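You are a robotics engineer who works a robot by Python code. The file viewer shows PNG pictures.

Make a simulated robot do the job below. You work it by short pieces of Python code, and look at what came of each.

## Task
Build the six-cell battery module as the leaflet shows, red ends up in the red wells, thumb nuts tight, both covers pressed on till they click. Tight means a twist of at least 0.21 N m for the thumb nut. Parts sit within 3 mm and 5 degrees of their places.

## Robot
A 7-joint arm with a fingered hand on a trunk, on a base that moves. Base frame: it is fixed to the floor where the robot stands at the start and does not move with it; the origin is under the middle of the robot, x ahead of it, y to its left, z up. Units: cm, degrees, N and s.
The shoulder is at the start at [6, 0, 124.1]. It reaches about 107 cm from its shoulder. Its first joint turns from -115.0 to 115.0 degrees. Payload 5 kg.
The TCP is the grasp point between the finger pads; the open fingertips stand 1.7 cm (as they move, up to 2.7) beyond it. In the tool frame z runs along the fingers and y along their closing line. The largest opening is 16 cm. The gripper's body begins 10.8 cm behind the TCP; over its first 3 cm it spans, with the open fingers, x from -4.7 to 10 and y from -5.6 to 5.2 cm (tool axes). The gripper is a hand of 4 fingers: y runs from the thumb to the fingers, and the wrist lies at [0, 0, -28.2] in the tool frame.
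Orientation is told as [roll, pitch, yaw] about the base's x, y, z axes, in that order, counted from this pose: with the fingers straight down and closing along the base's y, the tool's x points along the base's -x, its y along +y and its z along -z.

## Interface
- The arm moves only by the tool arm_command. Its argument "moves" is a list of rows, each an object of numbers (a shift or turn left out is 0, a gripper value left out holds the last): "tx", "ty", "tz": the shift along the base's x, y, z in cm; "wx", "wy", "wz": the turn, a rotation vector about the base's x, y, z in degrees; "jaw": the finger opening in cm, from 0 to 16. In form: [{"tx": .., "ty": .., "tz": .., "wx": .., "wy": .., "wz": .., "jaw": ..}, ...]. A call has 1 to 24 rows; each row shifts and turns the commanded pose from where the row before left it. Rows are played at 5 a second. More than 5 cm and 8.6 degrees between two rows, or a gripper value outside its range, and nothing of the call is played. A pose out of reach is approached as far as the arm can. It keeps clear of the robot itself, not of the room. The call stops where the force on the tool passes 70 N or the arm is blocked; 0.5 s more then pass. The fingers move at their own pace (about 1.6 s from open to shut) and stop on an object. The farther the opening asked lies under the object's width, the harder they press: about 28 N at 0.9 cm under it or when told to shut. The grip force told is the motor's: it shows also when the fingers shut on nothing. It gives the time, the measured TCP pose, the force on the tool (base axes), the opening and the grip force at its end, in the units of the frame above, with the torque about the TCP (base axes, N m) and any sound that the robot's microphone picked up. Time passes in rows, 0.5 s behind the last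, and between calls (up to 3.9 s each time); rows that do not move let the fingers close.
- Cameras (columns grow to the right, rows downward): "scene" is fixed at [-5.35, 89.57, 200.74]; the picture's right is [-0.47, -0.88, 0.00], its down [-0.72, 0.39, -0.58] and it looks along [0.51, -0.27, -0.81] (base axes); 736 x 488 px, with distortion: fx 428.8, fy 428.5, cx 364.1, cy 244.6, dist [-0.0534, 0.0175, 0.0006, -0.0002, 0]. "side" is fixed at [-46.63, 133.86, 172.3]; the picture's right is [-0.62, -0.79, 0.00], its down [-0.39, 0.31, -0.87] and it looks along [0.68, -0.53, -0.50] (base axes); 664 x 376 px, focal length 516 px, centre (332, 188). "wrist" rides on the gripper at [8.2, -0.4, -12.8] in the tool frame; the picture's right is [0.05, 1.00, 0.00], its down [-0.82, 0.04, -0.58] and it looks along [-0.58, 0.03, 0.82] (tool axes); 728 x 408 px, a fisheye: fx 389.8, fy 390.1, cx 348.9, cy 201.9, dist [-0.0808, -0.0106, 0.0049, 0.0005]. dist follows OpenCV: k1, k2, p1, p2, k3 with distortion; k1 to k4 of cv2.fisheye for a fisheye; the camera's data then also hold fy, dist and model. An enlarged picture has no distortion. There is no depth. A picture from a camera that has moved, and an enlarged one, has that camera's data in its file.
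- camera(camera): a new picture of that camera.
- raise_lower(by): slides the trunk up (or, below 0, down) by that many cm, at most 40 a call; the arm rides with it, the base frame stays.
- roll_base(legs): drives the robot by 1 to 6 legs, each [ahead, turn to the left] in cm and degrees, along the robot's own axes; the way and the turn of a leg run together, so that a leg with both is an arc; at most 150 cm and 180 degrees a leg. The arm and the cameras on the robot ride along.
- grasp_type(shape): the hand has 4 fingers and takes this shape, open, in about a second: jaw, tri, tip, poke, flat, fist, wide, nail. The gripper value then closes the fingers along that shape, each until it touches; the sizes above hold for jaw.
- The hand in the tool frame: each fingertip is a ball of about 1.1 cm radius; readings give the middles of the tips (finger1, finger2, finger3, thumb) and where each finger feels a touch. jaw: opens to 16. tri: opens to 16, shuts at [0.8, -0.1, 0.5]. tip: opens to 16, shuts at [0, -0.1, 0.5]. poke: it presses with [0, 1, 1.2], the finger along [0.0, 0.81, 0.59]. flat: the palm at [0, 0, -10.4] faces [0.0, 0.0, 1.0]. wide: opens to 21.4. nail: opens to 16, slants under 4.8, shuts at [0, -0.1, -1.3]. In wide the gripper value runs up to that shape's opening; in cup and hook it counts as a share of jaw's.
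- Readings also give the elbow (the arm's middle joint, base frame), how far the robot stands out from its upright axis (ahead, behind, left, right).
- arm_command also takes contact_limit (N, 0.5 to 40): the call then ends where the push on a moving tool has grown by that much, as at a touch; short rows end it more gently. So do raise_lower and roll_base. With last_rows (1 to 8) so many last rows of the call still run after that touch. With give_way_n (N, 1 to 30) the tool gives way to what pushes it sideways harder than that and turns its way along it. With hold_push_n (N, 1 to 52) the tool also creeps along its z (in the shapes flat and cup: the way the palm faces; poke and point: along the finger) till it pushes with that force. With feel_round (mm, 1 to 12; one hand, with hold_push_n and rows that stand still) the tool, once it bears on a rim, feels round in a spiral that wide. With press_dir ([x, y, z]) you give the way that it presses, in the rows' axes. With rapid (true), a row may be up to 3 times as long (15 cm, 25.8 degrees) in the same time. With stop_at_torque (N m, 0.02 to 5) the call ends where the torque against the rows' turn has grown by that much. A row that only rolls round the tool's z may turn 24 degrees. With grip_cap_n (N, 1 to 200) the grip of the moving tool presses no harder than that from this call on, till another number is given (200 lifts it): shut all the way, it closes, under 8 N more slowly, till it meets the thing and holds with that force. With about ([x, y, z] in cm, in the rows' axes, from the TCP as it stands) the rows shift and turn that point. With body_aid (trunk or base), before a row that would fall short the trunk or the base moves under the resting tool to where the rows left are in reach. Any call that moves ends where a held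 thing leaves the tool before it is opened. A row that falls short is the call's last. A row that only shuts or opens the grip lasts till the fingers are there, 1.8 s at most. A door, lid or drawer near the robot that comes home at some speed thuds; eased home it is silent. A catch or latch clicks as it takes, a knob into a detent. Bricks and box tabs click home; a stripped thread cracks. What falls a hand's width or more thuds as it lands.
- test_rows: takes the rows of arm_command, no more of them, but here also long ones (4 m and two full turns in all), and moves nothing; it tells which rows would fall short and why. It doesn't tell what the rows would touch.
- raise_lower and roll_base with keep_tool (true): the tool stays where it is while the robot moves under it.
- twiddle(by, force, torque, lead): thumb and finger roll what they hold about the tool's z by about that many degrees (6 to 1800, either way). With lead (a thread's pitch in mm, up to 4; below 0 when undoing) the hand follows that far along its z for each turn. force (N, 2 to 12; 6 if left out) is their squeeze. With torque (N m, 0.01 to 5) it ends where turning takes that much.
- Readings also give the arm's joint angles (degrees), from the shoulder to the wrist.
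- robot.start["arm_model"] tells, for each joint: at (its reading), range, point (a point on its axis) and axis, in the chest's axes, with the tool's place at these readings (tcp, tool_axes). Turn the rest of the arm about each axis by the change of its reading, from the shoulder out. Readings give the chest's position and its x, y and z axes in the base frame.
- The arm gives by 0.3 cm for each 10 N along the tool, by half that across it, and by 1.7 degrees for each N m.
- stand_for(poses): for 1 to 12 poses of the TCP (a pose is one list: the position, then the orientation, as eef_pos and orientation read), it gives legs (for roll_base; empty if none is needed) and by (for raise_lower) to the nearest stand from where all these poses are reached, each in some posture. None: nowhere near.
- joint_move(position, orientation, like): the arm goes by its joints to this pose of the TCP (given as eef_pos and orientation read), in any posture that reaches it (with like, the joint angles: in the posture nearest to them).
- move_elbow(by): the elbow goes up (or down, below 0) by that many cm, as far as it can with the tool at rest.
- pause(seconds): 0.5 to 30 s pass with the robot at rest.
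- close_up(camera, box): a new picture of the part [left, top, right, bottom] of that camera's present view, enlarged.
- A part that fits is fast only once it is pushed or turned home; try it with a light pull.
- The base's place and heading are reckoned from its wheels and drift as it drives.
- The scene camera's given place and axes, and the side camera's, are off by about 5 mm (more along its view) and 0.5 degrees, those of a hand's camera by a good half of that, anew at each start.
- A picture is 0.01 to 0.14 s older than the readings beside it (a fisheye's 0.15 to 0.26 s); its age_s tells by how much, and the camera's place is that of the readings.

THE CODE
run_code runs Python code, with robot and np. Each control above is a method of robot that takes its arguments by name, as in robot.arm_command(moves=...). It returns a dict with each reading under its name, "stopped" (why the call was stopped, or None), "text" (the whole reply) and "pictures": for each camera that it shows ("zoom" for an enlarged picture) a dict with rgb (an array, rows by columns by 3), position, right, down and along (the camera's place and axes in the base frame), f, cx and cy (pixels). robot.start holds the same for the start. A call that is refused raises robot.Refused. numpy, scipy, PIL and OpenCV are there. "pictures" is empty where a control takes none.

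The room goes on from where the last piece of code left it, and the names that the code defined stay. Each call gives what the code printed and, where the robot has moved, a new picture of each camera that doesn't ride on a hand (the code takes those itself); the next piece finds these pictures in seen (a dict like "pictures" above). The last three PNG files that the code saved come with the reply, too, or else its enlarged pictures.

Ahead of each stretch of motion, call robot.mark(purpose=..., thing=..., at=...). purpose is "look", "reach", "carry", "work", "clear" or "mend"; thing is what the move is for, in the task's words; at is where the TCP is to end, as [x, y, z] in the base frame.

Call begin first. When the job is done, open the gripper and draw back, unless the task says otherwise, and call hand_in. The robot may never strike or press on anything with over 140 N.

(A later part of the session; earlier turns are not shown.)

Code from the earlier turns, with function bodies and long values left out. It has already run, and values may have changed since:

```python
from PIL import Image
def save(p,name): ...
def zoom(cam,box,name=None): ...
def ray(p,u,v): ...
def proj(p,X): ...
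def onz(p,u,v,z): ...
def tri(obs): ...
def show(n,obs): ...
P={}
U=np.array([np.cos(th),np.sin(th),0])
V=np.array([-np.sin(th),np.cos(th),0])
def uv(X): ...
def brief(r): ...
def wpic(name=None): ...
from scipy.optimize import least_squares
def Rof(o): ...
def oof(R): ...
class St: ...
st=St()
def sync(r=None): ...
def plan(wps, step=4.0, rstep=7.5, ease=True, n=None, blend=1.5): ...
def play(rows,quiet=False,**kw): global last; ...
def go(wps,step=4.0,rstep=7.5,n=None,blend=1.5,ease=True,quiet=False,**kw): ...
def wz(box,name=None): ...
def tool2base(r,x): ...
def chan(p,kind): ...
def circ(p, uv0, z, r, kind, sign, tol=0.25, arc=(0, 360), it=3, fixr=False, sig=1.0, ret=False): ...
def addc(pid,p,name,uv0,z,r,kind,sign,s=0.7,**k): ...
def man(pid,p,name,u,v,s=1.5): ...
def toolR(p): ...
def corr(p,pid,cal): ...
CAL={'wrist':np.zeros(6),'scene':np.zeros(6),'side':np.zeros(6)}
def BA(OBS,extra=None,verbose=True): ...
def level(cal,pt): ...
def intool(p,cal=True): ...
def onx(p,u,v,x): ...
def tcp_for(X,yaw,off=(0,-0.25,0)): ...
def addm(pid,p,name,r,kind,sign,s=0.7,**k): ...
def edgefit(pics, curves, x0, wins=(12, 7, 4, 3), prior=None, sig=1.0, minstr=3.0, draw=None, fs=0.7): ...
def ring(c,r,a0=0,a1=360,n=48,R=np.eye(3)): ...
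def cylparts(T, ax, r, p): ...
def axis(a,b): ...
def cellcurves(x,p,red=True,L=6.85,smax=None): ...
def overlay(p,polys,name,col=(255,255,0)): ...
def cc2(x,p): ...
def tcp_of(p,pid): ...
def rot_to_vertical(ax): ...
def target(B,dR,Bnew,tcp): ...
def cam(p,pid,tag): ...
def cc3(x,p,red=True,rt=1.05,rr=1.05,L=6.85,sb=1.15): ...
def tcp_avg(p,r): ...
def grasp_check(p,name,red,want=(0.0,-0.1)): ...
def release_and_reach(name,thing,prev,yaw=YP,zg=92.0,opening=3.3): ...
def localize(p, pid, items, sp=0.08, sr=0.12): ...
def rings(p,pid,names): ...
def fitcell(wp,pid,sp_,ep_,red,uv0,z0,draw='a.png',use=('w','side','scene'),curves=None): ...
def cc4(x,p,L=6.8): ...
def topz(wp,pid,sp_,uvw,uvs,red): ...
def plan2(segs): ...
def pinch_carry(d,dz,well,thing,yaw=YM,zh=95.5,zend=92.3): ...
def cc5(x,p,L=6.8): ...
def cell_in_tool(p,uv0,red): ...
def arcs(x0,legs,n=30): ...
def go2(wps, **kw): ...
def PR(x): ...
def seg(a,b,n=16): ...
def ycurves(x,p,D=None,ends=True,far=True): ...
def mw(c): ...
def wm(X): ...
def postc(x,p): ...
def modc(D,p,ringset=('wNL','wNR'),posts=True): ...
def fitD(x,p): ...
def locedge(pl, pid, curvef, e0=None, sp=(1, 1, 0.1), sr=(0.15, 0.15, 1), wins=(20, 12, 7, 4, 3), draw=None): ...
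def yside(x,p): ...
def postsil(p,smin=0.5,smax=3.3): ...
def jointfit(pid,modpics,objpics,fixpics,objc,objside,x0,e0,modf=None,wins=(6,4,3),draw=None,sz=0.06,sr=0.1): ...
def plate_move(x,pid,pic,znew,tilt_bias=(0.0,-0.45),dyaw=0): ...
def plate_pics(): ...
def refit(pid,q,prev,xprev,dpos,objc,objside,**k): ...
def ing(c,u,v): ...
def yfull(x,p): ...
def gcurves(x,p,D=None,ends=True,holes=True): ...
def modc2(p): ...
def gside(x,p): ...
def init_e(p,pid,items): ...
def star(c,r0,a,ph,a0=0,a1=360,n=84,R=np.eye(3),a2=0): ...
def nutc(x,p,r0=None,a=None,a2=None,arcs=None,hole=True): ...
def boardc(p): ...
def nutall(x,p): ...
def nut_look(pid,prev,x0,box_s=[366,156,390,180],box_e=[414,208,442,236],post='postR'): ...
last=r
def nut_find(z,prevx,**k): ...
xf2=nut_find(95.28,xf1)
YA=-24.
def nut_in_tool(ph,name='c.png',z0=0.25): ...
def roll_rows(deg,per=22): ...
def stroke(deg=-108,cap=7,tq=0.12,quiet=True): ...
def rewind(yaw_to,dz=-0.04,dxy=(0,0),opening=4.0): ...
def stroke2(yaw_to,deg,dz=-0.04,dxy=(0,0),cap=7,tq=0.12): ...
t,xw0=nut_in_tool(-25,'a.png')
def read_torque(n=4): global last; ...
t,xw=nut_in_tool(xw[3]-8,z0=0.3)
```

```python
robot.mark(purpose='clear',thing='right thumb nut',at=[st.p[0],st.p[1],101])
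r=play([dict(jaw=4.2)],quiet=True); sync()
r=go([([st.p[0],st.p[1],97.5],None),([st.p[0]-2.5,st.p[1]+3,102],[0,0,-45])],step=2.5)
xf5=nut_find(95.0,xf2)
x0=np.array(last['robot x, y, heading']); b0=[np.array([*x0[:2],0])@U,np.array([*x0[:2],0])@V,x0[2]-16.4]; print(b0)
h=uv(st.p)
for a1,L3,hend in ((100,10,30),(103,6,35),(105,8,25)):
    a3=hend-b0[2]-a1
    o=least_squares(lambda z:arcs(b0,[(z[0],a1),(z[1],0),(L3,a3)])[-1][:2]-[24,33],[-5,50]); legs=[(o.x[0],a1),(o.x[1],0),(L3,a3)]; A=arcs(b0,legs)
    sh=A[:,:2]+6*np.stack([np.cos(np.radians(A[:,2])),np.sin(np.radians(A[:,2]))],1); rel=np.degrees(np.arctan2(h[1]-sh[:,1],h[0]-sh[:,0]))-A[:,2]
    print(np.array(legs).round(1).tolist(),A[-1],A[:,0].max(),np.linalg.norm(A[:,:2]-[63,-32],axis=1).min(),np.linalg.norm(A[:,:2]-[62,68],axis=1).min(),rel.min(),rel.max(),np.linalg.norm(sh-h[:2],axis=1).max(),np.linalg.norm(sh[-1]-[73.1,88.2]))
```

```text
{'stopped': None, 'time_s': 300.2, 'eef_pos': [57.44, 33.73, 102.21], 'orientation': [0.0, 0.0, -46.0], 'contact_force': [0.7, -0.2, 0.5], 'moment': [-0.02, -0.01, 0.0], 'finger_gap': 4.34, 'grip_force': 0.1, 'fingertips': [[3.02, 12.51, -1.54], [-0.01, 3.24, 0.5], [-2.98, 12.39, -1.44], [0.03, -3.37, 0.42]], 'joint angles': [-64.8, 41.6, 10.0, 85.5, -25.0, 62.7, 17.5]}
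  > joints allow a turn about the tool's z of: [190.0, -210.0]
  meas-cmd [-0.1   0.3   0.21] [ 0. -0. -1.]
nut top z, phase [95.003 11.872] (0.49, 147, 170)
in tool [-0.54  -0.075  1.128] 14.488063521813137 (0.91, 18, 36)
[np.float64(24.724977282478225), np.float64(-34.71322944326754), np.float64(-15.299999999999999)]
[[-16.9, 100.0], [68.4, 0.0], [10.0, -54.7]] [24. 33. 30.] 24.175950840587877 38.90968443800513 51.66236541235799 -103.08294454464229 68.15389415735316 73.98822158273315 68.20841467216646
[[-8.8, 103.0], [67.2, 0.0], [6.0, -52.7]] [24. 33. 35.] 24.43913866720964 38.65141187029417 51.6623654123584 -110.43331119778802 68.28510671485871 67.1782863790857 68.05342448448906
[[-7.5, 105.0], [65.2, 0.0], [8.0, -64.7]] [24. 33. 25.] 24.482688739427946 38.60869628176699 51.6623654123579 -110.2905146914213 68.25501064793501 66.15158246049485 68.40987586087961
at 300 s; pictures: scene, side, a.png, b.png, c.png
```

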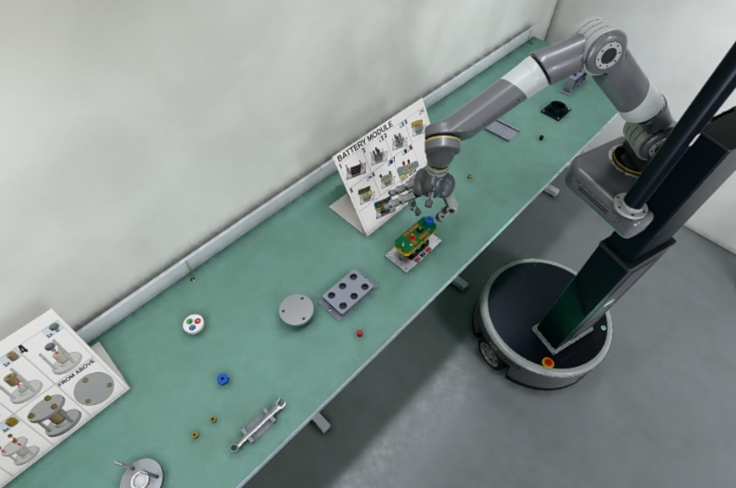

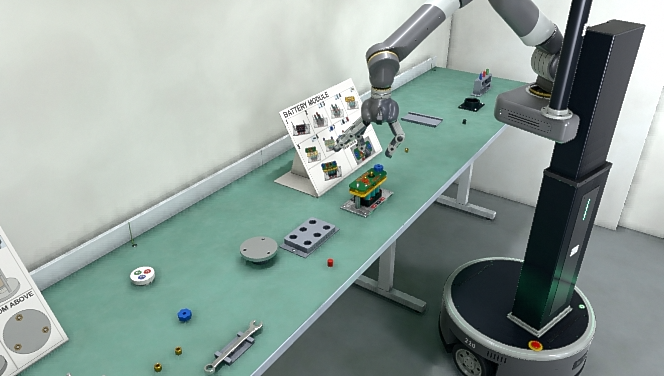

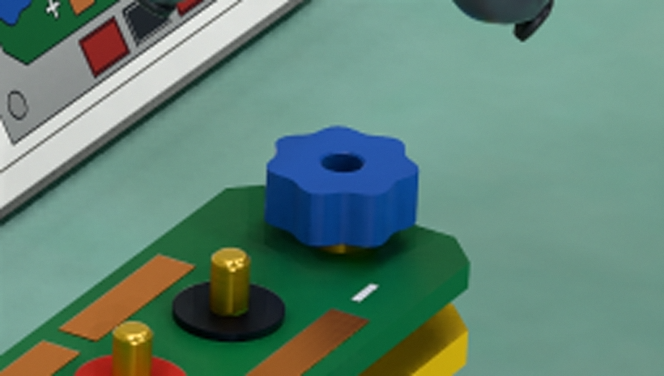

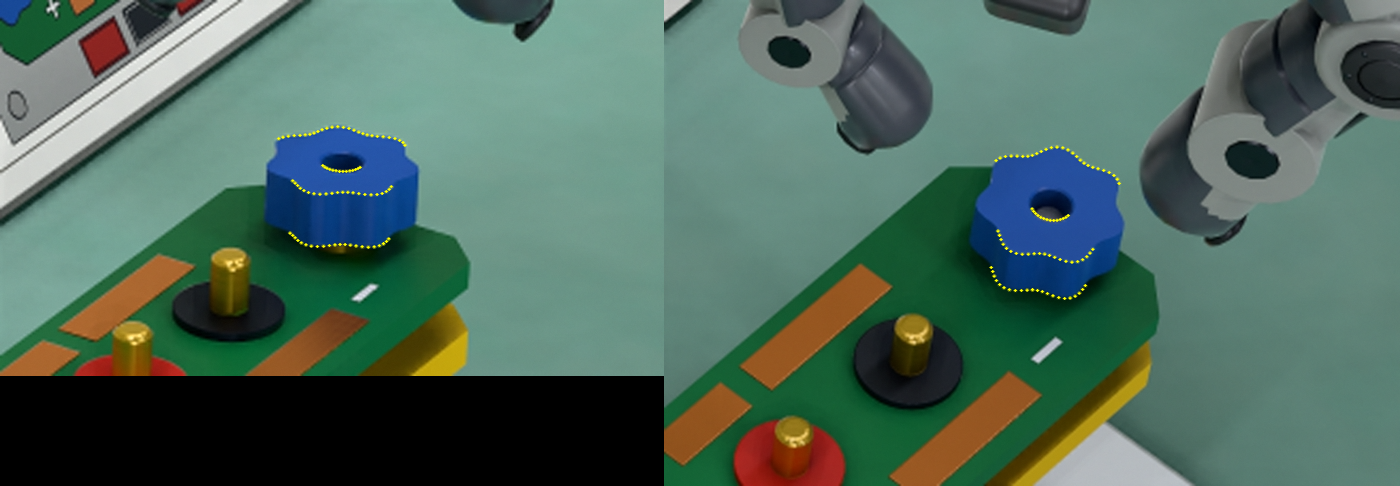

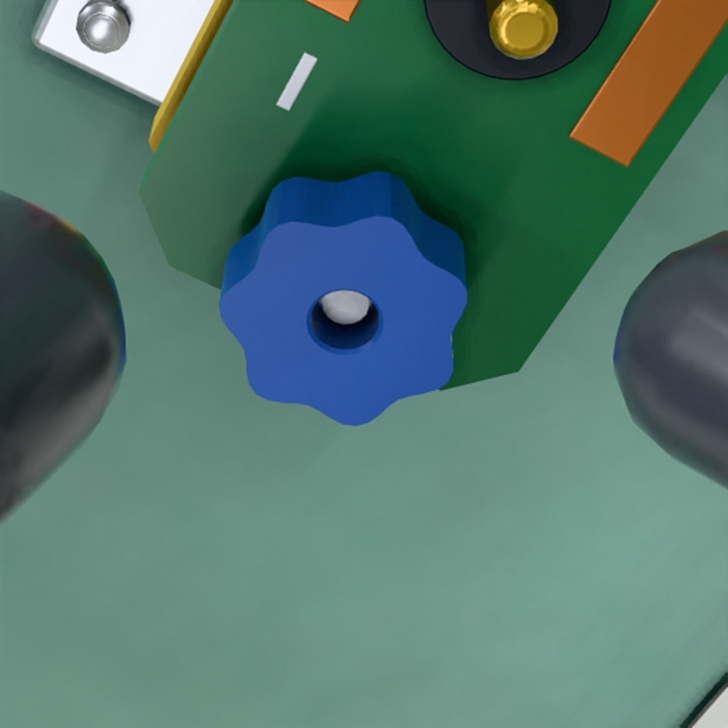

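```python
a1,L3,hend=102,9,28; a3=hend-b0[2]-a1
o=least_squares(lambda z:arcs(b0,[(z[0],a1),(z[1],0),(L3,a3)])[-1][:2]-[23.5,32],[-5,50]); legs=[[float(o.x[0]),a1],[float(o.x[1]),0],[L3,float(a3)]]; print(legs)
robot.mark(purpose='reach',thing='left thumb nut',at=[P['nutL'][0],P['nutL'][1],86.8])
r=robot.roll_base(legs=legs,keep_tool=True); last=r; sync(); print(r['text'])
w55=wpic('a.png')
```

```text
[[-13.681335347507025, 102], [66.5438508442275, 0], [9, -58.7]]
time_s: 336.5
eef_pos: [56.86, 32.69, 101.97]
orientation: [-0.2, 0.0, -46.8]
contact_force: [0.7, 0.3, 0.1]
moment: [0.02, -0.02, 0.01]
finger_gap: 4.34
grip_force: 0.1
shape: tip
fingertips: [[3.02, 12.51, -1.54], [-0.01, 3.24, 0.5], [-2.98, 12.39, -1.44], [0.03, -3.37, 0.42]]
joint angles: [50.1, 15.0, -5.6, 130.8, -8.0, 40.1, -68.6]
elbow: [32.57, 39.11, 160.42]
trunk travel left (down, up): [-85.0, 14.0]
robot x, y, heading: [14.65, 37.57, 42.5]
stands out: [42.2, 30.2, 34.5, 38.5]
chest position: [14.57, 37.37, 124.12]
chest axes: [[0.7393, 0.6733, 0.0], [-0.6733, 0.7393, 0.0], [0.0, 0.0, 1.0]]
at 337 s; pictures: scene, side, a.png
```

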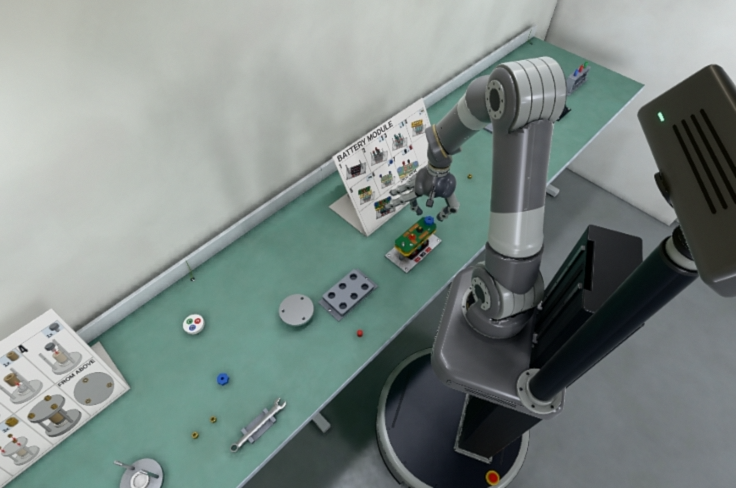

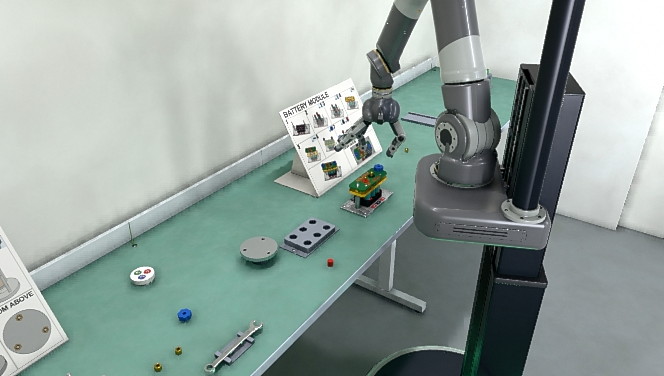

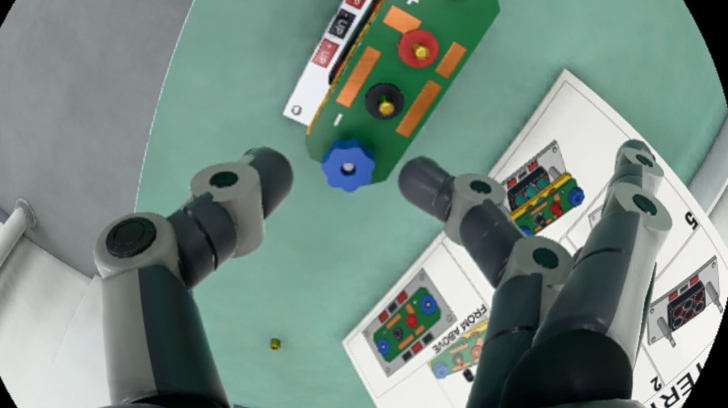

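```python
print(CAL['wrist'],CAL['w49'],CAL['w48'],CAL['side'],CAL['scene'])
print(st.p,oof(st.R),st.jaw); print(last['text'])
```

```text
[ 0.207 -0.021 -0.056 -0.047 -0.06   0.2  ] [ 0.787 -0.007  0.093 -0.005  0.011 -0.417] [ 0.703 -0.099  0.103 -0.005  0.008 -0.428] [ 0.144 -0.319 -0.361 -0.054  0.201 -0.   ] [-0.48  -0.208 -0.413 -0.318 -0.282  0.425]
[ 56.86  32.69 101.97] [ -0.2   0.  -46.8] 4.2
time_s: 336.5
eef_pos: [56.86, 32.69, 101.97]
orientation: [-0.2, 0.0, -46.8]
contact_force: [0.7, 0.3, 0.1]
moment: [0.02, -0.02, 0.01]
finger_gap: 4.34
grip_force: 0.1
shape: tip
fingertips: [[3.02, 12.51, -1.54], [-0.01, 3.24, 0.5], [-2.98, 12.39, -1.44], [0.03, -3.37, 0.42]]
joint angles: [50.1, 15.0, -5.6, 130.8, -8.0, 40.1, -68.6]
elbow: [32.57, 39.11, 160.42]
trunk travel left (down, up): [-85.0, 14.0]
robot x, y, heading: [14.65, 37.57, 42.5]
stands out: [42.2, 30.2, 34.5, 38.5]
chest position: [14.57, 37.37, 124.12]
chest axes: [[0.7393, 0.6733, 0.0], [-0.6733, 0.7393, 0.0], [0.0, 0.0, 1.0]]
at 337 s; pictures: none, as the robot has not moved
```

```python
w55=wpic('a.png'); w55['eef']=np.array(last['eef_pos'])
w55z=wz([255,0,530,200],'b.png')
CAL['w55']=np.zeros(6)
c=cam(w55,'w55','w')
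for n in ['rivNR','rivFR','rivNL','rivFL','postL','postR','cu1','cu2','cu3']: print(n,proj(c,P[n]))
```

```text
rivNR [[309.694 116.404]]
rivFR [[390.792 155.739]]
rivNL [[410.605 -52.757]]
rivFL [[494.228   0.604]]
postL [[478.644   1.559]]
postR [[365.792 174.123]]
cu1 [[352.288 109.834]]
cu2 [[423.421 146.688]]
cu3 [[458.053  96.767]]
at 337 s; pictures: a.png, b.png
```

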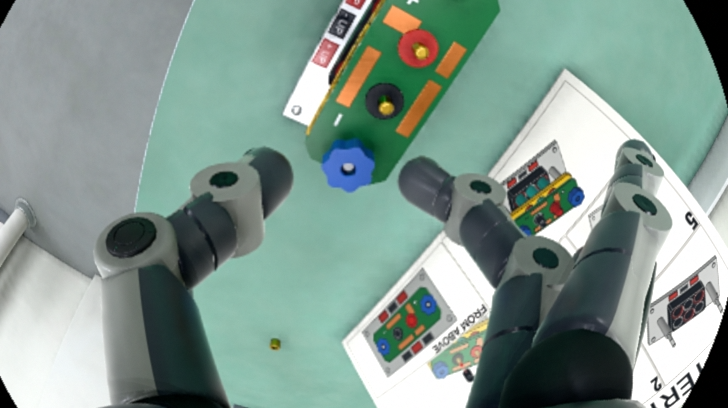

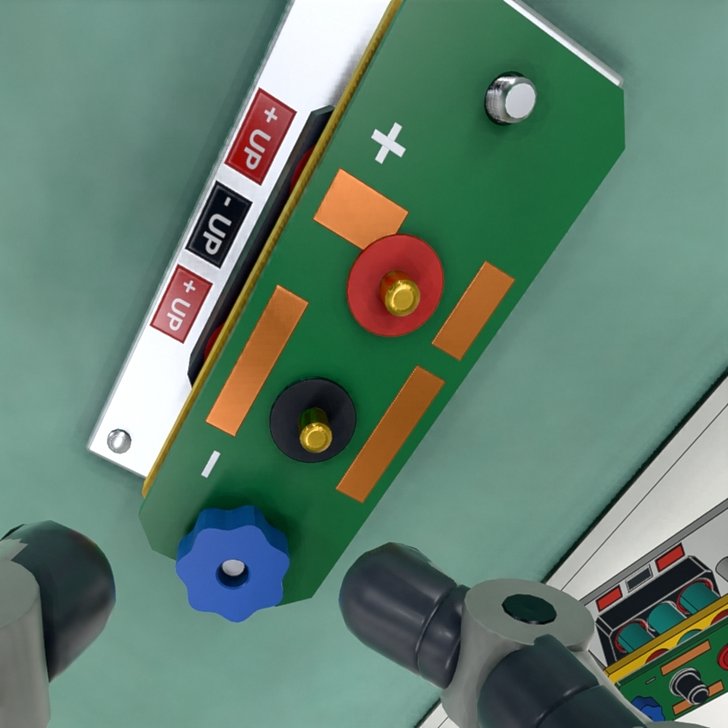

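```python
P['nutRtop']=np.array([60.597,30.621,95.0])
e0=init_e(w55z,'w55',[('rivNR',119,440),('postL',519,101),('nutRtop',233,571)])
e55=locedge([w55z],'w55',boardc,e0,draw='a.png')
c=cam(w55z,'w55','w')
print(onz(c,519.5,101,94.414),P['postL']); print(onz(c,119,440,85.81),P['rivNR']); print(onz(c,233,571,95.0))
print('studs',onz(c,402,297,94.78),onz(c,316,437,94.78),'washers',onz(c,395,286,93.5),onz(c,313,420,93.5))
print(tcp_of(w55z,'w55'),last['eef_pos'])
```

```text
init [1.145 0.329 0.092] [ 0.042 -0.001  0.036 -0.082 -0.078  0.083]
w55 [ 1.037  0.378  0.213 -0.006  0.013 -0.007] [0.021 0.014 0.047 0.076 0.081 0.099] (0.43, 116, 136)
[56.817 42.5   94.414] [56.818 42.486 94.414]
[57.447 27.745 85.81 ] [57.487 27.778 85.809]
[60.495 30.661 95.   ]
studs [58.082 38.413 94.78 ] [59.244 34.802 94.78 ] washers [58.137 38.418 93.5  ] [59.28  34.796 93.5  ]
[ 58.169  33.058 102.052] [56.86, 32.69, 101.97]
at 337 s; pictures: a.png
```

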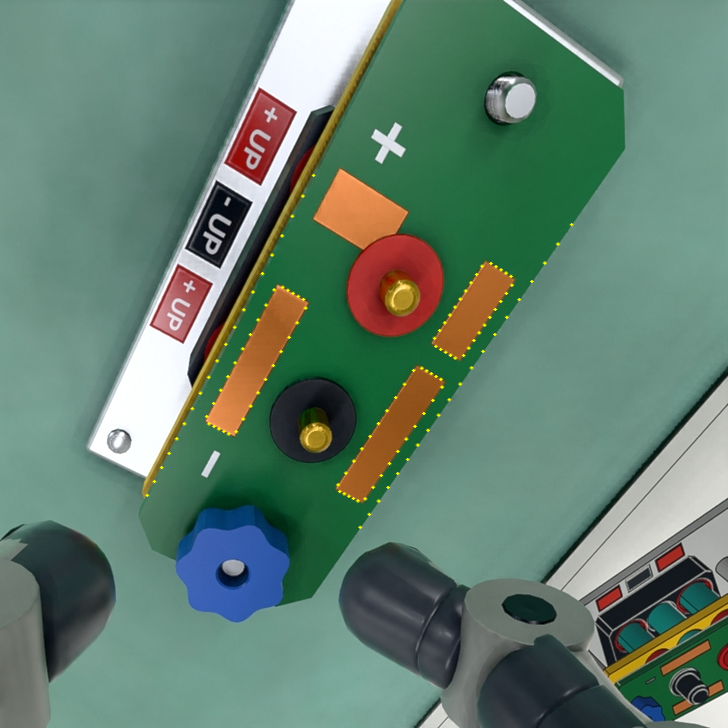

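```python
rr=robot.camera(camera='wrist'); print({k:v for k,v in rr.items() if k not in('pictures',)})
print(robot.start['arm_model'])
s1=zoom('scene',[170,320,290,440],'a.png'); s2=zoom('side',[120,260,236,376],'b.png')
cs=cam(s1,'scene','scene'); cd=cam(s2,'side','side')
print(proj(cs,P['nutL']),proj(cd,P['nutL']))
```

```text
{'stopped': None, 'text': 'taken', 'taken': ''}
{'at': [-21.03, 2.52, -14.6, 122.96, -16.58, 63.97, -101.36], 'range': [[-112.0, 112.0], [-18.0, 155.0], [-147.0, 147.0], [2.0, 147.0], [-164.0, 164.0], [-164.0, 164.0], [-172.0, 172.0]], 'point': [[6.0, -0.01, -9.99], [6.0, -0.01, 0.01], [6.47, 0.17, 11.6], [11.51, 1.04, 38.49], [23.98, 2.4, 34.43], [45.65, 4.67, 18.94], [45.65, 4.67, 11.94]], 'axis': [[0.0, 0.0001, -1.0], [-0.3588, 0.9334, 0.0001], [0.041, 0.0157, 0.999], [-0.1121, 0.9936, -0.011], [0.8108, 0.085, -0.5792], [0.1706, 0.849, -0.5002], [0.0001, -0.0001, -1.0]], 'slides': [False, False, False, False, False, False, False], 'tcp': [45.65, 4.67, -9.23], 'tool_axes': [[-1.0, 0.0, -0.0001], [0.0, 1.0, -0.0001], [0.0001, -0.0001, -1.0]]}
[[339.999 234.203]] [[352.719 172.669]]
at 337 s; pictures: a.png, b.png
```

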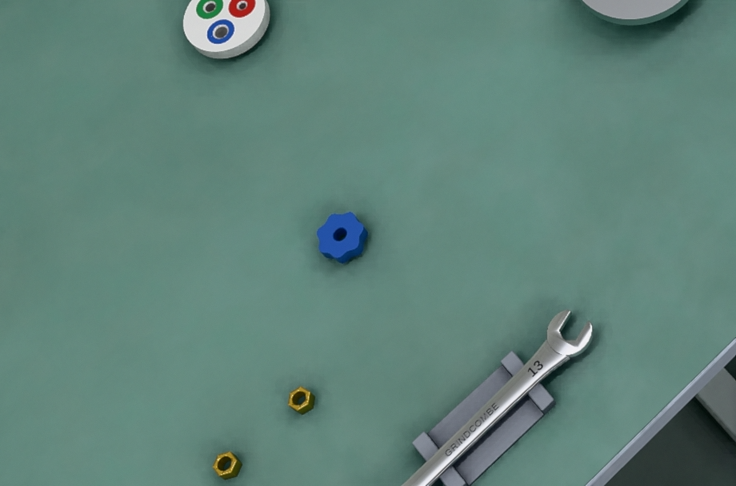

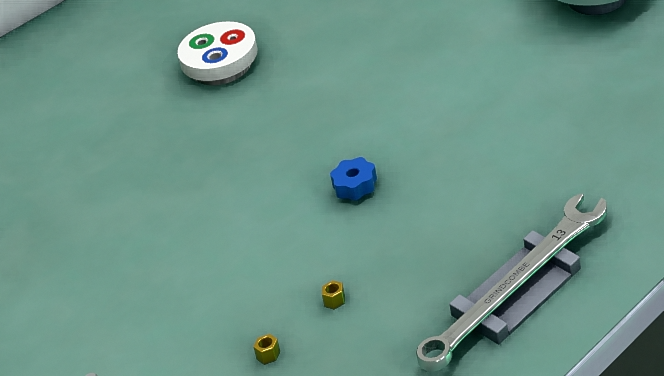

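```python
N=P['nutL']
for n,(u,v,z) in dict(disc=(226,15,87),brass1=(301,398,86),brass2=(227,463,86),wr_head=(570,333,86.5),wr_mid=(480,420,86.5),rack=(420,440,86),grey=(635,20,87)).items():
    X=onz(cs,u,v,z); d=X-N; print(n,X,'dist',np.hypot(*d[:2]).round(1),'dir',np.degrees(np.arctan2(d[1],d[0])).round(0))
s=zoom('side',[172,304,196,326],'a.png'); e_=zoom('scene',[212,367,236,391])
pf=[cam(s,'side','side'),cam(e_,'scene','scene')]; best=None
for ph in np.arange(0,51.4,10.3):
    x,sd,q=edgefit(pf,lambda x,p:nutall(np.array([*x,0,0]),p),[*N,ph],wins=(20,14,10,6,4,3),minstr=1.0)
    if best is None or q[1]>best[1][1]: best=(x,q)
xL0,sd,q=edgefit(pf,lambda x,p:nutall(np.array([*x,0,0]),p),best[0],wins=(4,3),minstr=1.0,draw='b.png'); print(xL0,sd,q)
sc=robot.camera(camera='scene')['pictures']['scene']; save(sc,'c.png')
```

```text
disc [ 64.543 107.801  87.   ] dist 19.5 dir 8.0
brass1 [ 36.295 110.63   86.   ] dist 10.4 dir 149.0
brass2 [ 34.645 115.843  86.   ] dist 15.0 dir 135.0
wr_head [31.885 93.838 86.5  ] dist 17.6 dir -139.0
wr_mid [ 29.508 100.853  86.5  ] dist 16.3 dir -164.0
rack [ 30.295 104.672  86.   ] dist 15.0 dir -178.0
grey [50.299 81.567 87.   ] dist 24.2 dir -78.0
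[ 45.234 105.263  86.536   4.141] [0.009 0.007 0.011 0.331] (0.91, 93, 170)
at 337 s; pictures: a.png, b.png, c.png
```

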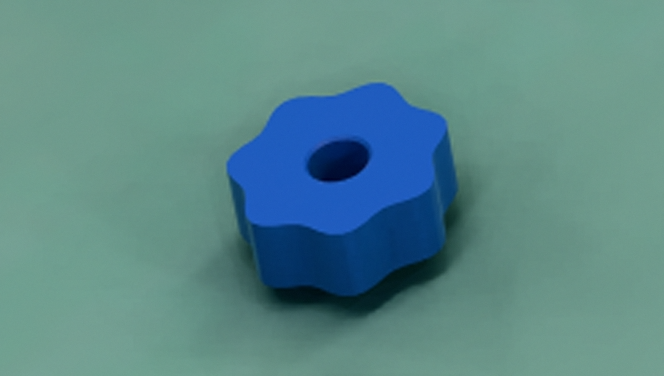

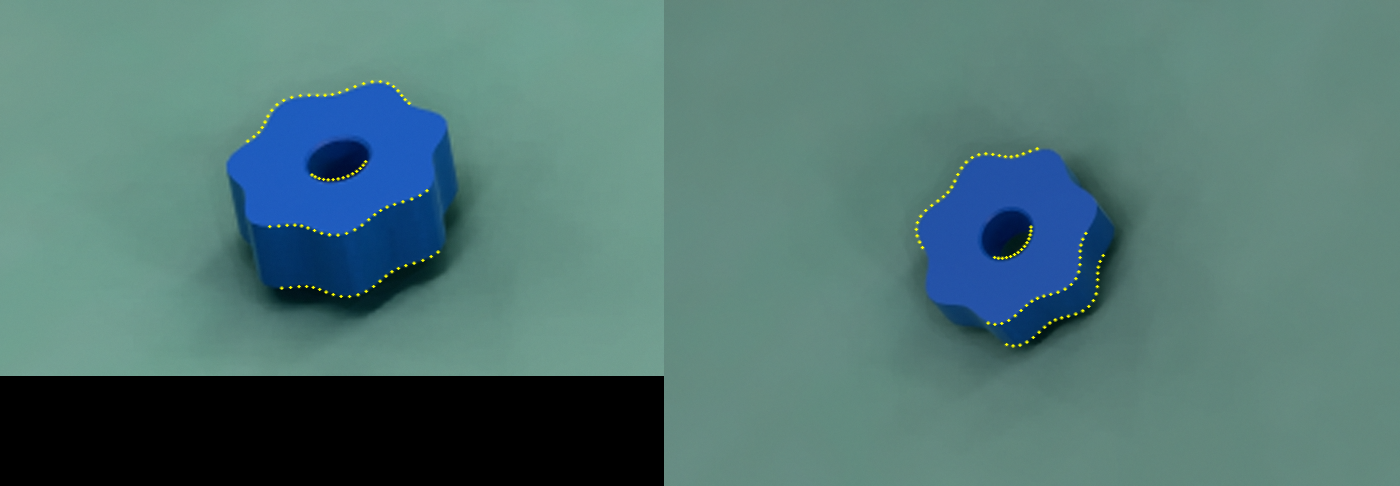

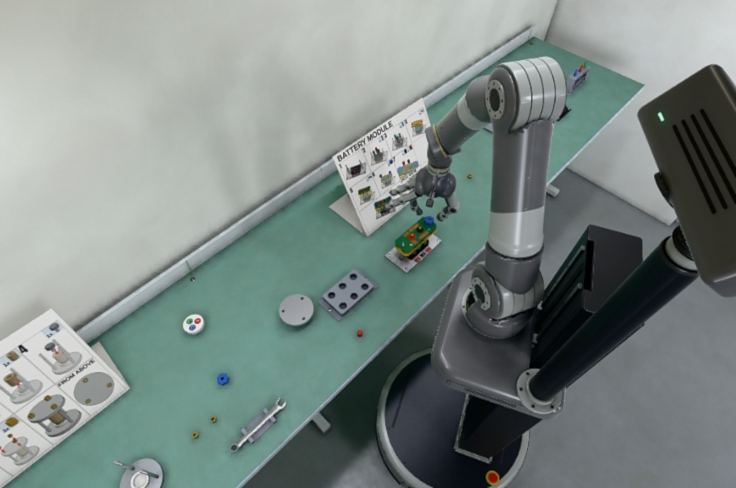

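```python
OFFC=np.array([1.04,0.38,0.1])
NL=xL0[:3].copy()
Tn=tcp_for(NL-OFFC,-12,(0,-0.1,0)); Tn[2]=86.9
robot.mark(purpose='reach',thing='left thumb nut',at=[float(v) for v in Tn])
hov=Tn.copy(); hov[2]=89.6
mid=st.p+(hov-st.p)*0.8; mid[2]=97
rows=plan([(mid,[0,0,-18],4.2),(hov,[0,0,-12],4.2)],step=4.6,blend=4)
print(len(rows)); print(robot.test_rows(moves=rows)['text'])
```

```text
18
every row is in reach
fingertips at the last pose, as now bent (base frame): [[44.0, 117.9, 91.0], [45.0, 108.1, 89.0], [49.9, 116.5, 90.9], [43.6, 101.7, 89.2]]
at 337 s; pictures: scene, side
```

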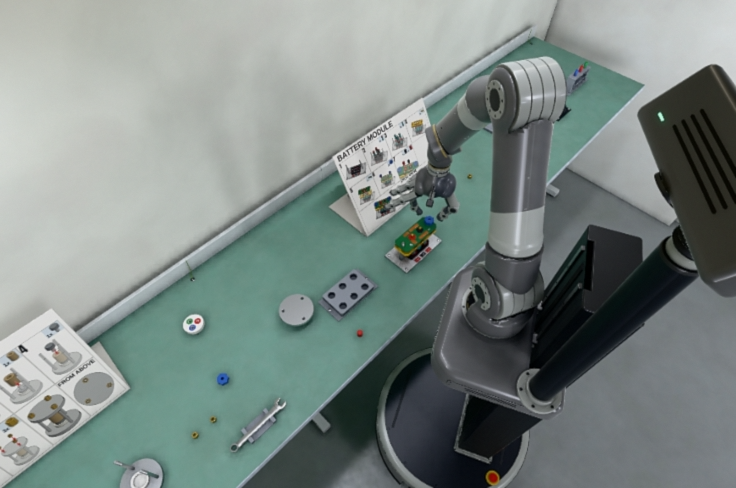

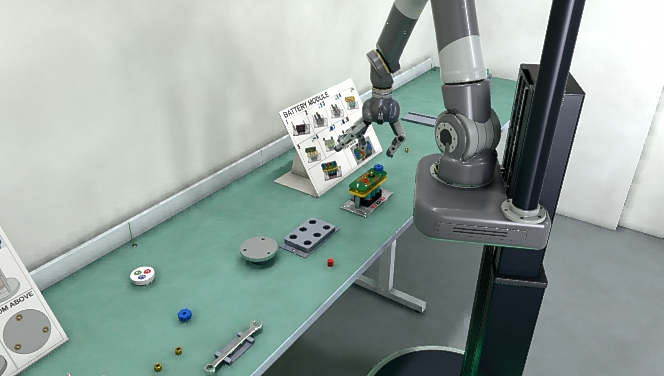

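```python
r=go2([(mid,[0,0,-18],4.2),(hov,[0,0,-12],4.2)],step=4.6,blend=4)
```

```text
{'stopped': None, 'time_s': 340.6, 'eef_pos': [44.25, 105.05, 89.56], 'orientation': [-0.2, -0.1, -12.2], 'contact_force': [-0.6, 0.2, -0.3], 'moment': [-0.01, -0.03, -0.01], 'finger_gap': 4.34, 'grip_force': 0.1, 'fingertips': [[3.02, 12.51, -1.54], [-0.01, 3.24, 0.5], [-2.98, 12.39, -1.44], [0.03, -3.37, 0.42]], 'joint angles': [-20.3, 60.8, 9.9, 69.1, -27.2, 59.7, -19.3]}
  > joints allow a turn about the tool's z of: [250.0, -170.0]
  meas-cmd [ 0.035  0.069 -0.04 ] [-0.217 -0.056 -0.2  ]
at 341 s; pictures: scene, side
```

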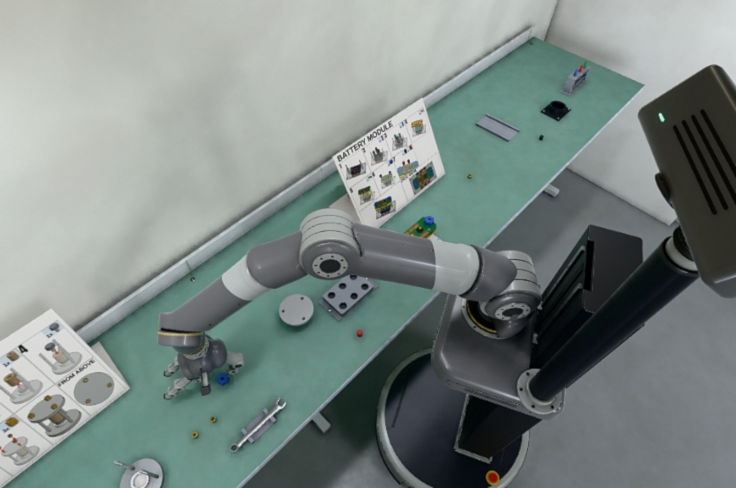

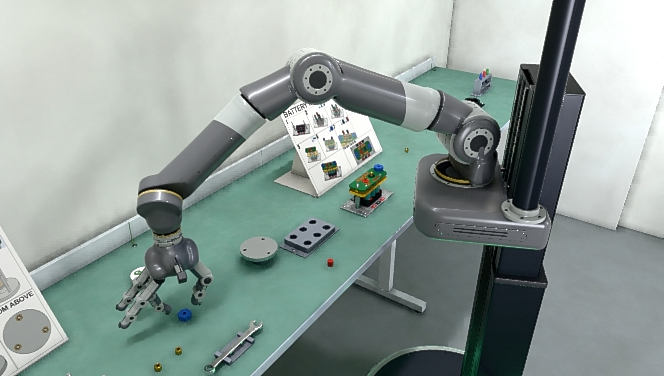

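```python
w56=wz([270,110,420,260],'a.png'); c=cam(w56,'x','w'); t0=tcp_of(w56,'x'); print(t0,last['eef_pos'])
best=None
zt=86.55-0.1
for dph in (0,17,34):
    xw,sd,q=edgefit([c],lambda y,p:nutall(np.array([*y,0,0]),p),[*(NL-OFFC),xL0[3]+dph],wins=(40,30,20,14,10,6,4,3),minstr=1.0,prior=lambda y:[(y[2]-zt)/0.03])
    if best is None or q[1]>best[1][1]: best=(xw,q)
xw,sd,q=edgefit([c],lambda y,p:nutall(np.array([*y,0,0]),p),best[0],wins=(4,3),minstr=1.0,draw='b.png'); print(xw,sd,q,NL-OFFC)
print('in tool',toolR(w56).T@(xw[:3]-t0))
```

```text
[ 44.34  105.086  89.496] [44.25, 105.05, 89.56]
[ 44.013 104.9    86.282   4.31 ] [0.01  0.004 0.02  0.189] (0.25, 54, 68) [ 44.194 104.883  86.436]
in tool [ 0.28  -0.238  3.215]
at 341 s; pictures: a.png, b.png
```

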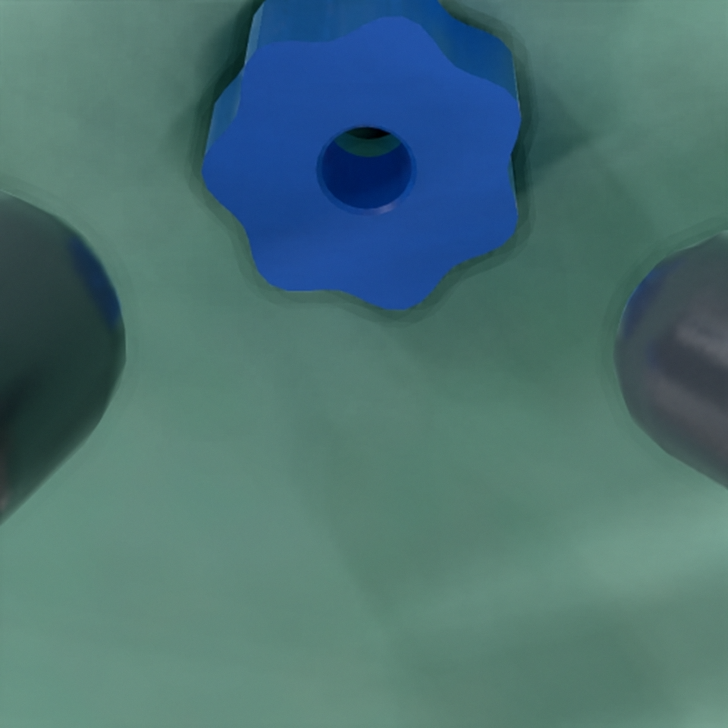

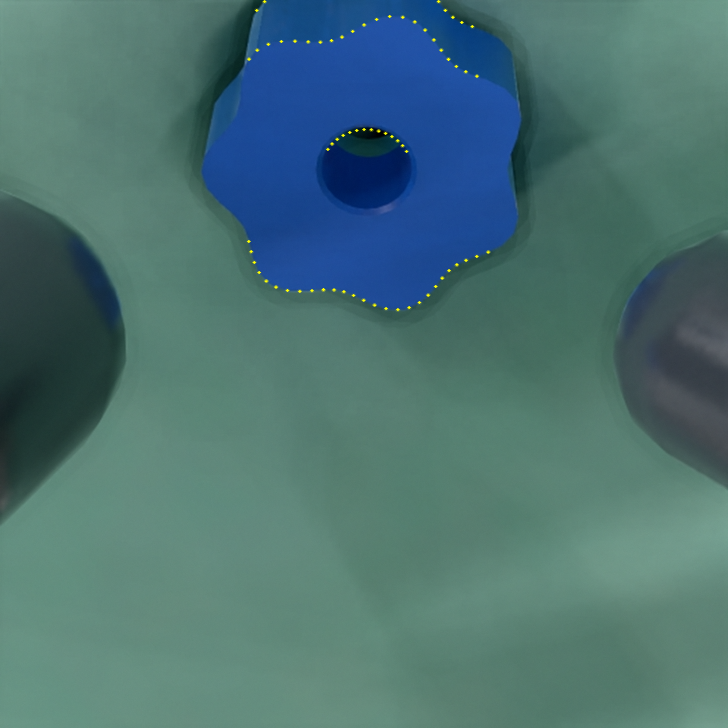

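```python
d=toolR(w56)@np.array([0.27,-0.138,0]); d[2]=0
rows=[dict(tx=d[0]*0.5,ty=d[1]*0.5,tz=-0.5),dict(tx=d[0]*0.5,ty=d[1]*0.5,tz=-0.5)]+[dict(tz=-0.5)]*2+[dict(tz=-0.25)]+[dict(tz=-0.1)]*8
r=play(rows,contact_limit=2.5)
t,xw=nut_in_tool(4.3)
```

```text
{'stopped': "stopped in row 13: the force on the tool changed by as much as was asked; the commanded pose now lies on the row's line, as far along as the tool got", 'time_s': 343.7, 'eef_pos': [44.0, 105.0, 86.95], 'orientation': [0.0, 0.1, -12.2], 'contact_force': [-0.3, 0.0, 1.9], 'moment': [-0.06, 0.03, -0.01], 'finger_gap': 4.2, 'grip_force': 0.0, 'fingertips': [[3.02, 12.51, -1.54], [-0.01, 3.24, 0.5], [-2.98, 12.39, -1.44], [0.03, -3.37, 0.42]], 'joint angles': [-20.6, 63.4, 9.7, 68.4, -26.8, 57.3, -18.2]}
  > touch: [-, -, -, [-0.01, -3.78, 1.87]]
  > joints allow a turn about the tool's z of: [240.0, -170.0]
  > stopped in row 13: the force on the tool changed by as much as was asked; the commanded pose now lies on the row's line, as far along as the tool got
  meas-cmd [0.078 0.097 0.4  ] [ 0.021  0.098 -0.2  ]
in tool [-0.005 -0.452  0.314] [ 43.871 104.726  86.502   4.091] (0.25, 71, 85)
at 344 s; pictures: scene, side, c.png
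```

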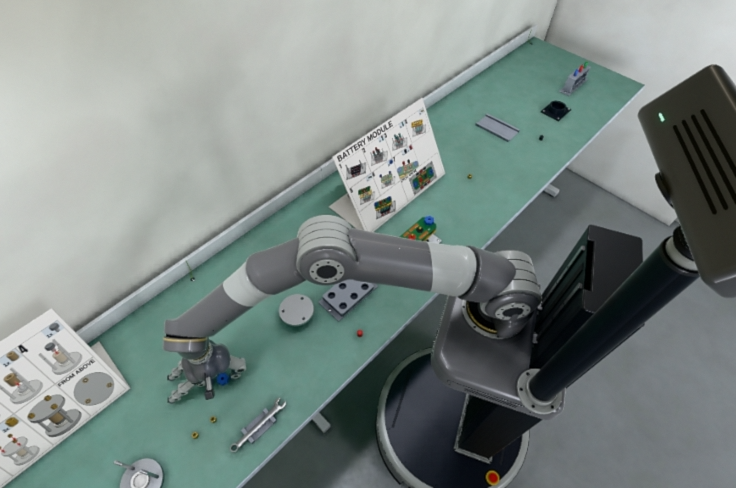

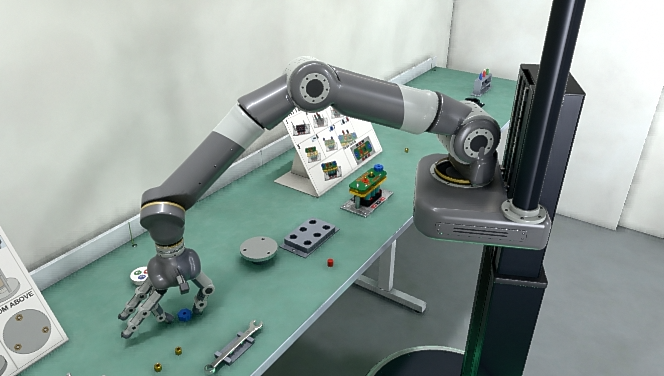

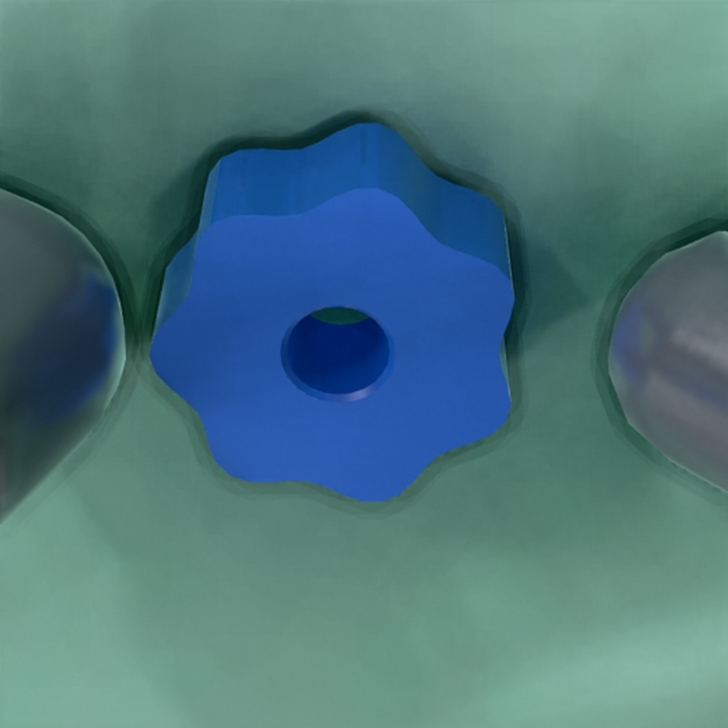

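```python
d=st.R@np.array([0.0,-0.3,0]); d[2]=0
r=play([dict(tx=d[0],ty=d[1],tz=0.02),dict(),dict(jaw=1.5),dict(),dict()],grip_cap_n=10)
t,xw=nut_in_tool(4.3)
```

```text
{'stopped': None, 'time_s': 345.7, 'eef_pos': [43.91, 104.62, 86.98], 'orientation': [-0.1, 0.1, -12.2], 'contact_force': [-0.1, 1.0, 0.2], 'moment': [-0.02, -0.01, -0.01], 'finger_gap': 2.74, 'grip_force': 9.7, 'fingertips': [[2.98, 10.49, 0.04], [0.0, 2.33, 0.59], [-2.95, 10.58, -0.01], [0.03, -2.53, 0.49]], 'joint angles': [-20.4, 62.8, 9.7, 69.7, -26.7, 56.5, -17.8]}
  > mean force: [-0.28, -0.32, 1.05]
  > touch: [-, [0.12, 1.48, 0.62], -, [0.02, -1.58, 0.43]]
  > joints allow a turn about the tool's z of: [240.0, -170.0]
  meas-cmd [-0.027 -0.087  0.01 ] [-0.098  0.021  0.   ]
in tool [ 0.039 -0.172  0.237] [ 43.945 104.49   86.562   5.598] (0.55, 66, 85)
at 346 s; pictures: scene, side, c.png
```

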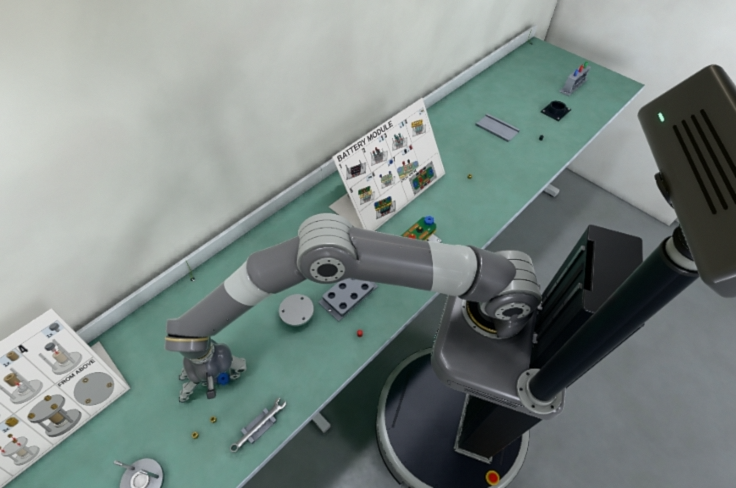

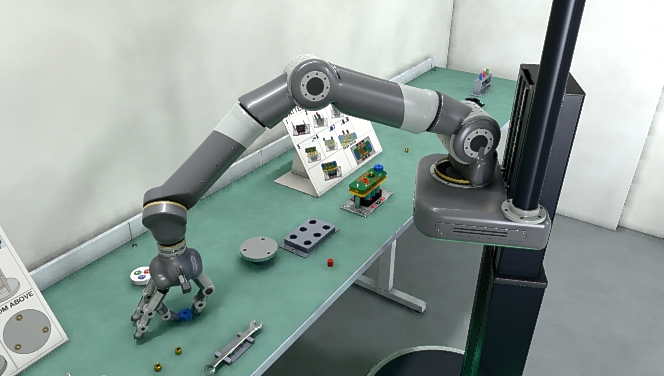

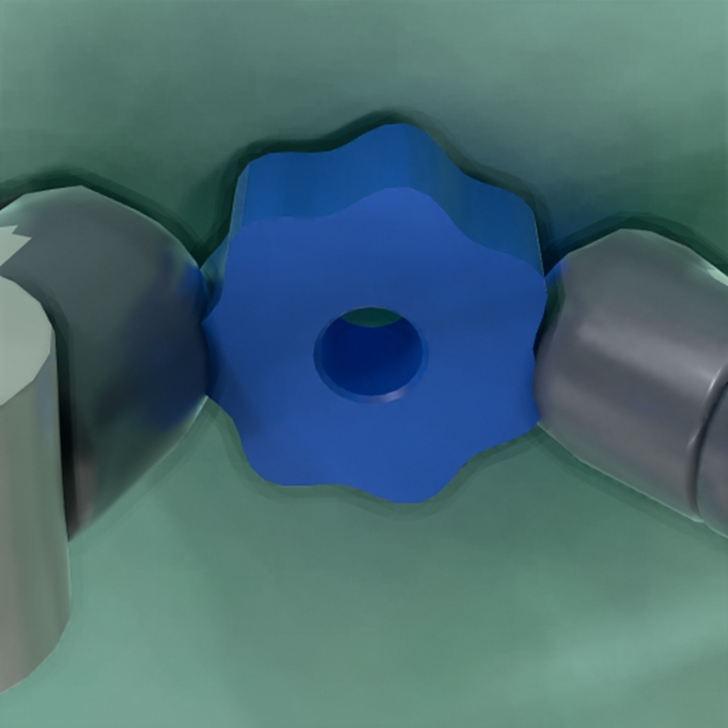

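```python
offN=np.array([0.04,-0.17,0.24])
Tp=tcp_for(np.array([*P['postL'][:2],0])-OFFC,-12,offN); Tp[2]=96.9
robot.mark(purpose='carry',thing='left thumb nut',at=[float(Tp[0]),float(Tp[1]),95.7])
p0=st.p.copy()
a=p0+[0,0,1.6]; b=p0+(Tp-p0)*0.06; b[2]=93.5; m=p0+(Tp-p0)*0.45; m[2]=100; c_=Tp+(p0-Tp)*0.04; c_[2]=99.6
rows=plan2([([(a,[0,0,-12])],dict(n=3,ease=False)),([(b,),(m,),(c_,),(Tp,)],dict(step=4.2,blend=2.5))])
l=rows[-1]; rows=rows[:-1]+[{k:v*0.8 for k,v in l.items()},{k:v*0.2 for k,v in l.items()}]
print(len(rows),robot.test_rows(moves=rows[:24])['text'])
if len(rows)<=24: r=play(rows)
```

```text
22 every row is in reach
fingertips at the last pose, as now bent (base frame): [[55.1, 53.1, 96.8], [56.4, 44.5, 96.2], [61.0, 52.0, 96.8], [55.3, 39.7, 96.4]]
{'stopped': None, 'time_s': 350.8, 'eef_pos': [56.02, 42.29, 96.88], 'orientation': [0.0, 0.1, -12.1], 'contact_force': [0.0, 0.0, -0.4], 'moment': [0.01, 0.0, 0.0], 'finger_gap': 2.73, 'grip_force': 10.1, 'fingertips': [[2.99, 9.44, 0.41], [0.0, 2.33, 0.59], [-2.95, 10.82, -0.12], [0.03, -2.53, 0.49]], 'joint angles': [46.0, 20.0, 5.1, 135.3, -11.5, 28.9, -80.4]}
  > touch: [-, [0.13, 1.53, 0.64], -, [0.09, -1.51, 0.41]]
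  > joints allow a turn about the tool's z of: [360.0, -130.0]
  meas-cmd [ 0.167  0.026 -0.02 ] [ 0.021  0.098 -0.1  ]
at 351 s; pictures: scene, side
```

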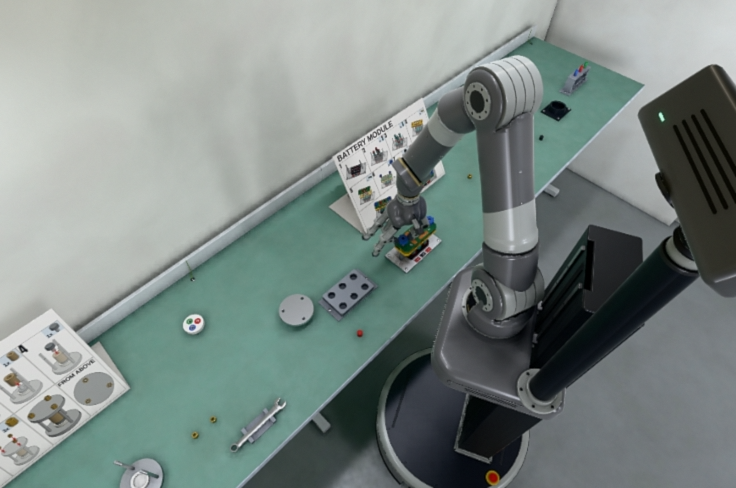

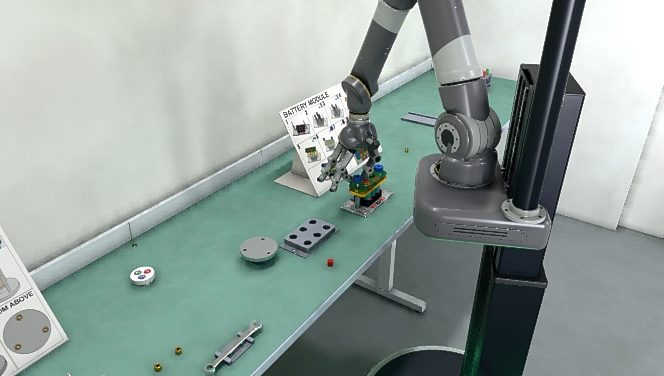

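```python
w57=wz([200,40,480,270],'a.png'); w57b=wz([270,110,420,260],'c.png')
sd_=robot.camera(camera='side')['pictures']['side']; sc=robot.camera(camera='scene')['pictures']['scene']
X=P['postL']+[0,0,1]
qs=proj(cam(sd_,'side','side'),X)[0]; qe=proj(cam(sc,'scene','scene'),X)[0]; print(qs,qe)
bsL=[int(qs[0]-12),int(qs[1]-12),int(qs[0]+12),int(qs[1]+12)]; beL=[int(qe[0]-14),int(qe[1]-14),int(qe[0]+14),int(qe[1]+14)]; print(bsL,beL)
s=zoom('side',bsL); e_=zoom('scene',beL)
h=max(s['rgb'].shape[0],e_['rgb'].shape[0]); Image.fromarray(np.concatenate([np.pad(i['rgb'],((0,h-i['rgb'].shape[0]),(0,0),(0,0))) for i in (s,e_)],1)).save('b.png')
```

```text
[358.177 180.487] [403.434 240.819]
[346, 168, 370, 192] [389, 226, 417, 254]
at 351 s; pictures: a.png, c.png, b.png
```

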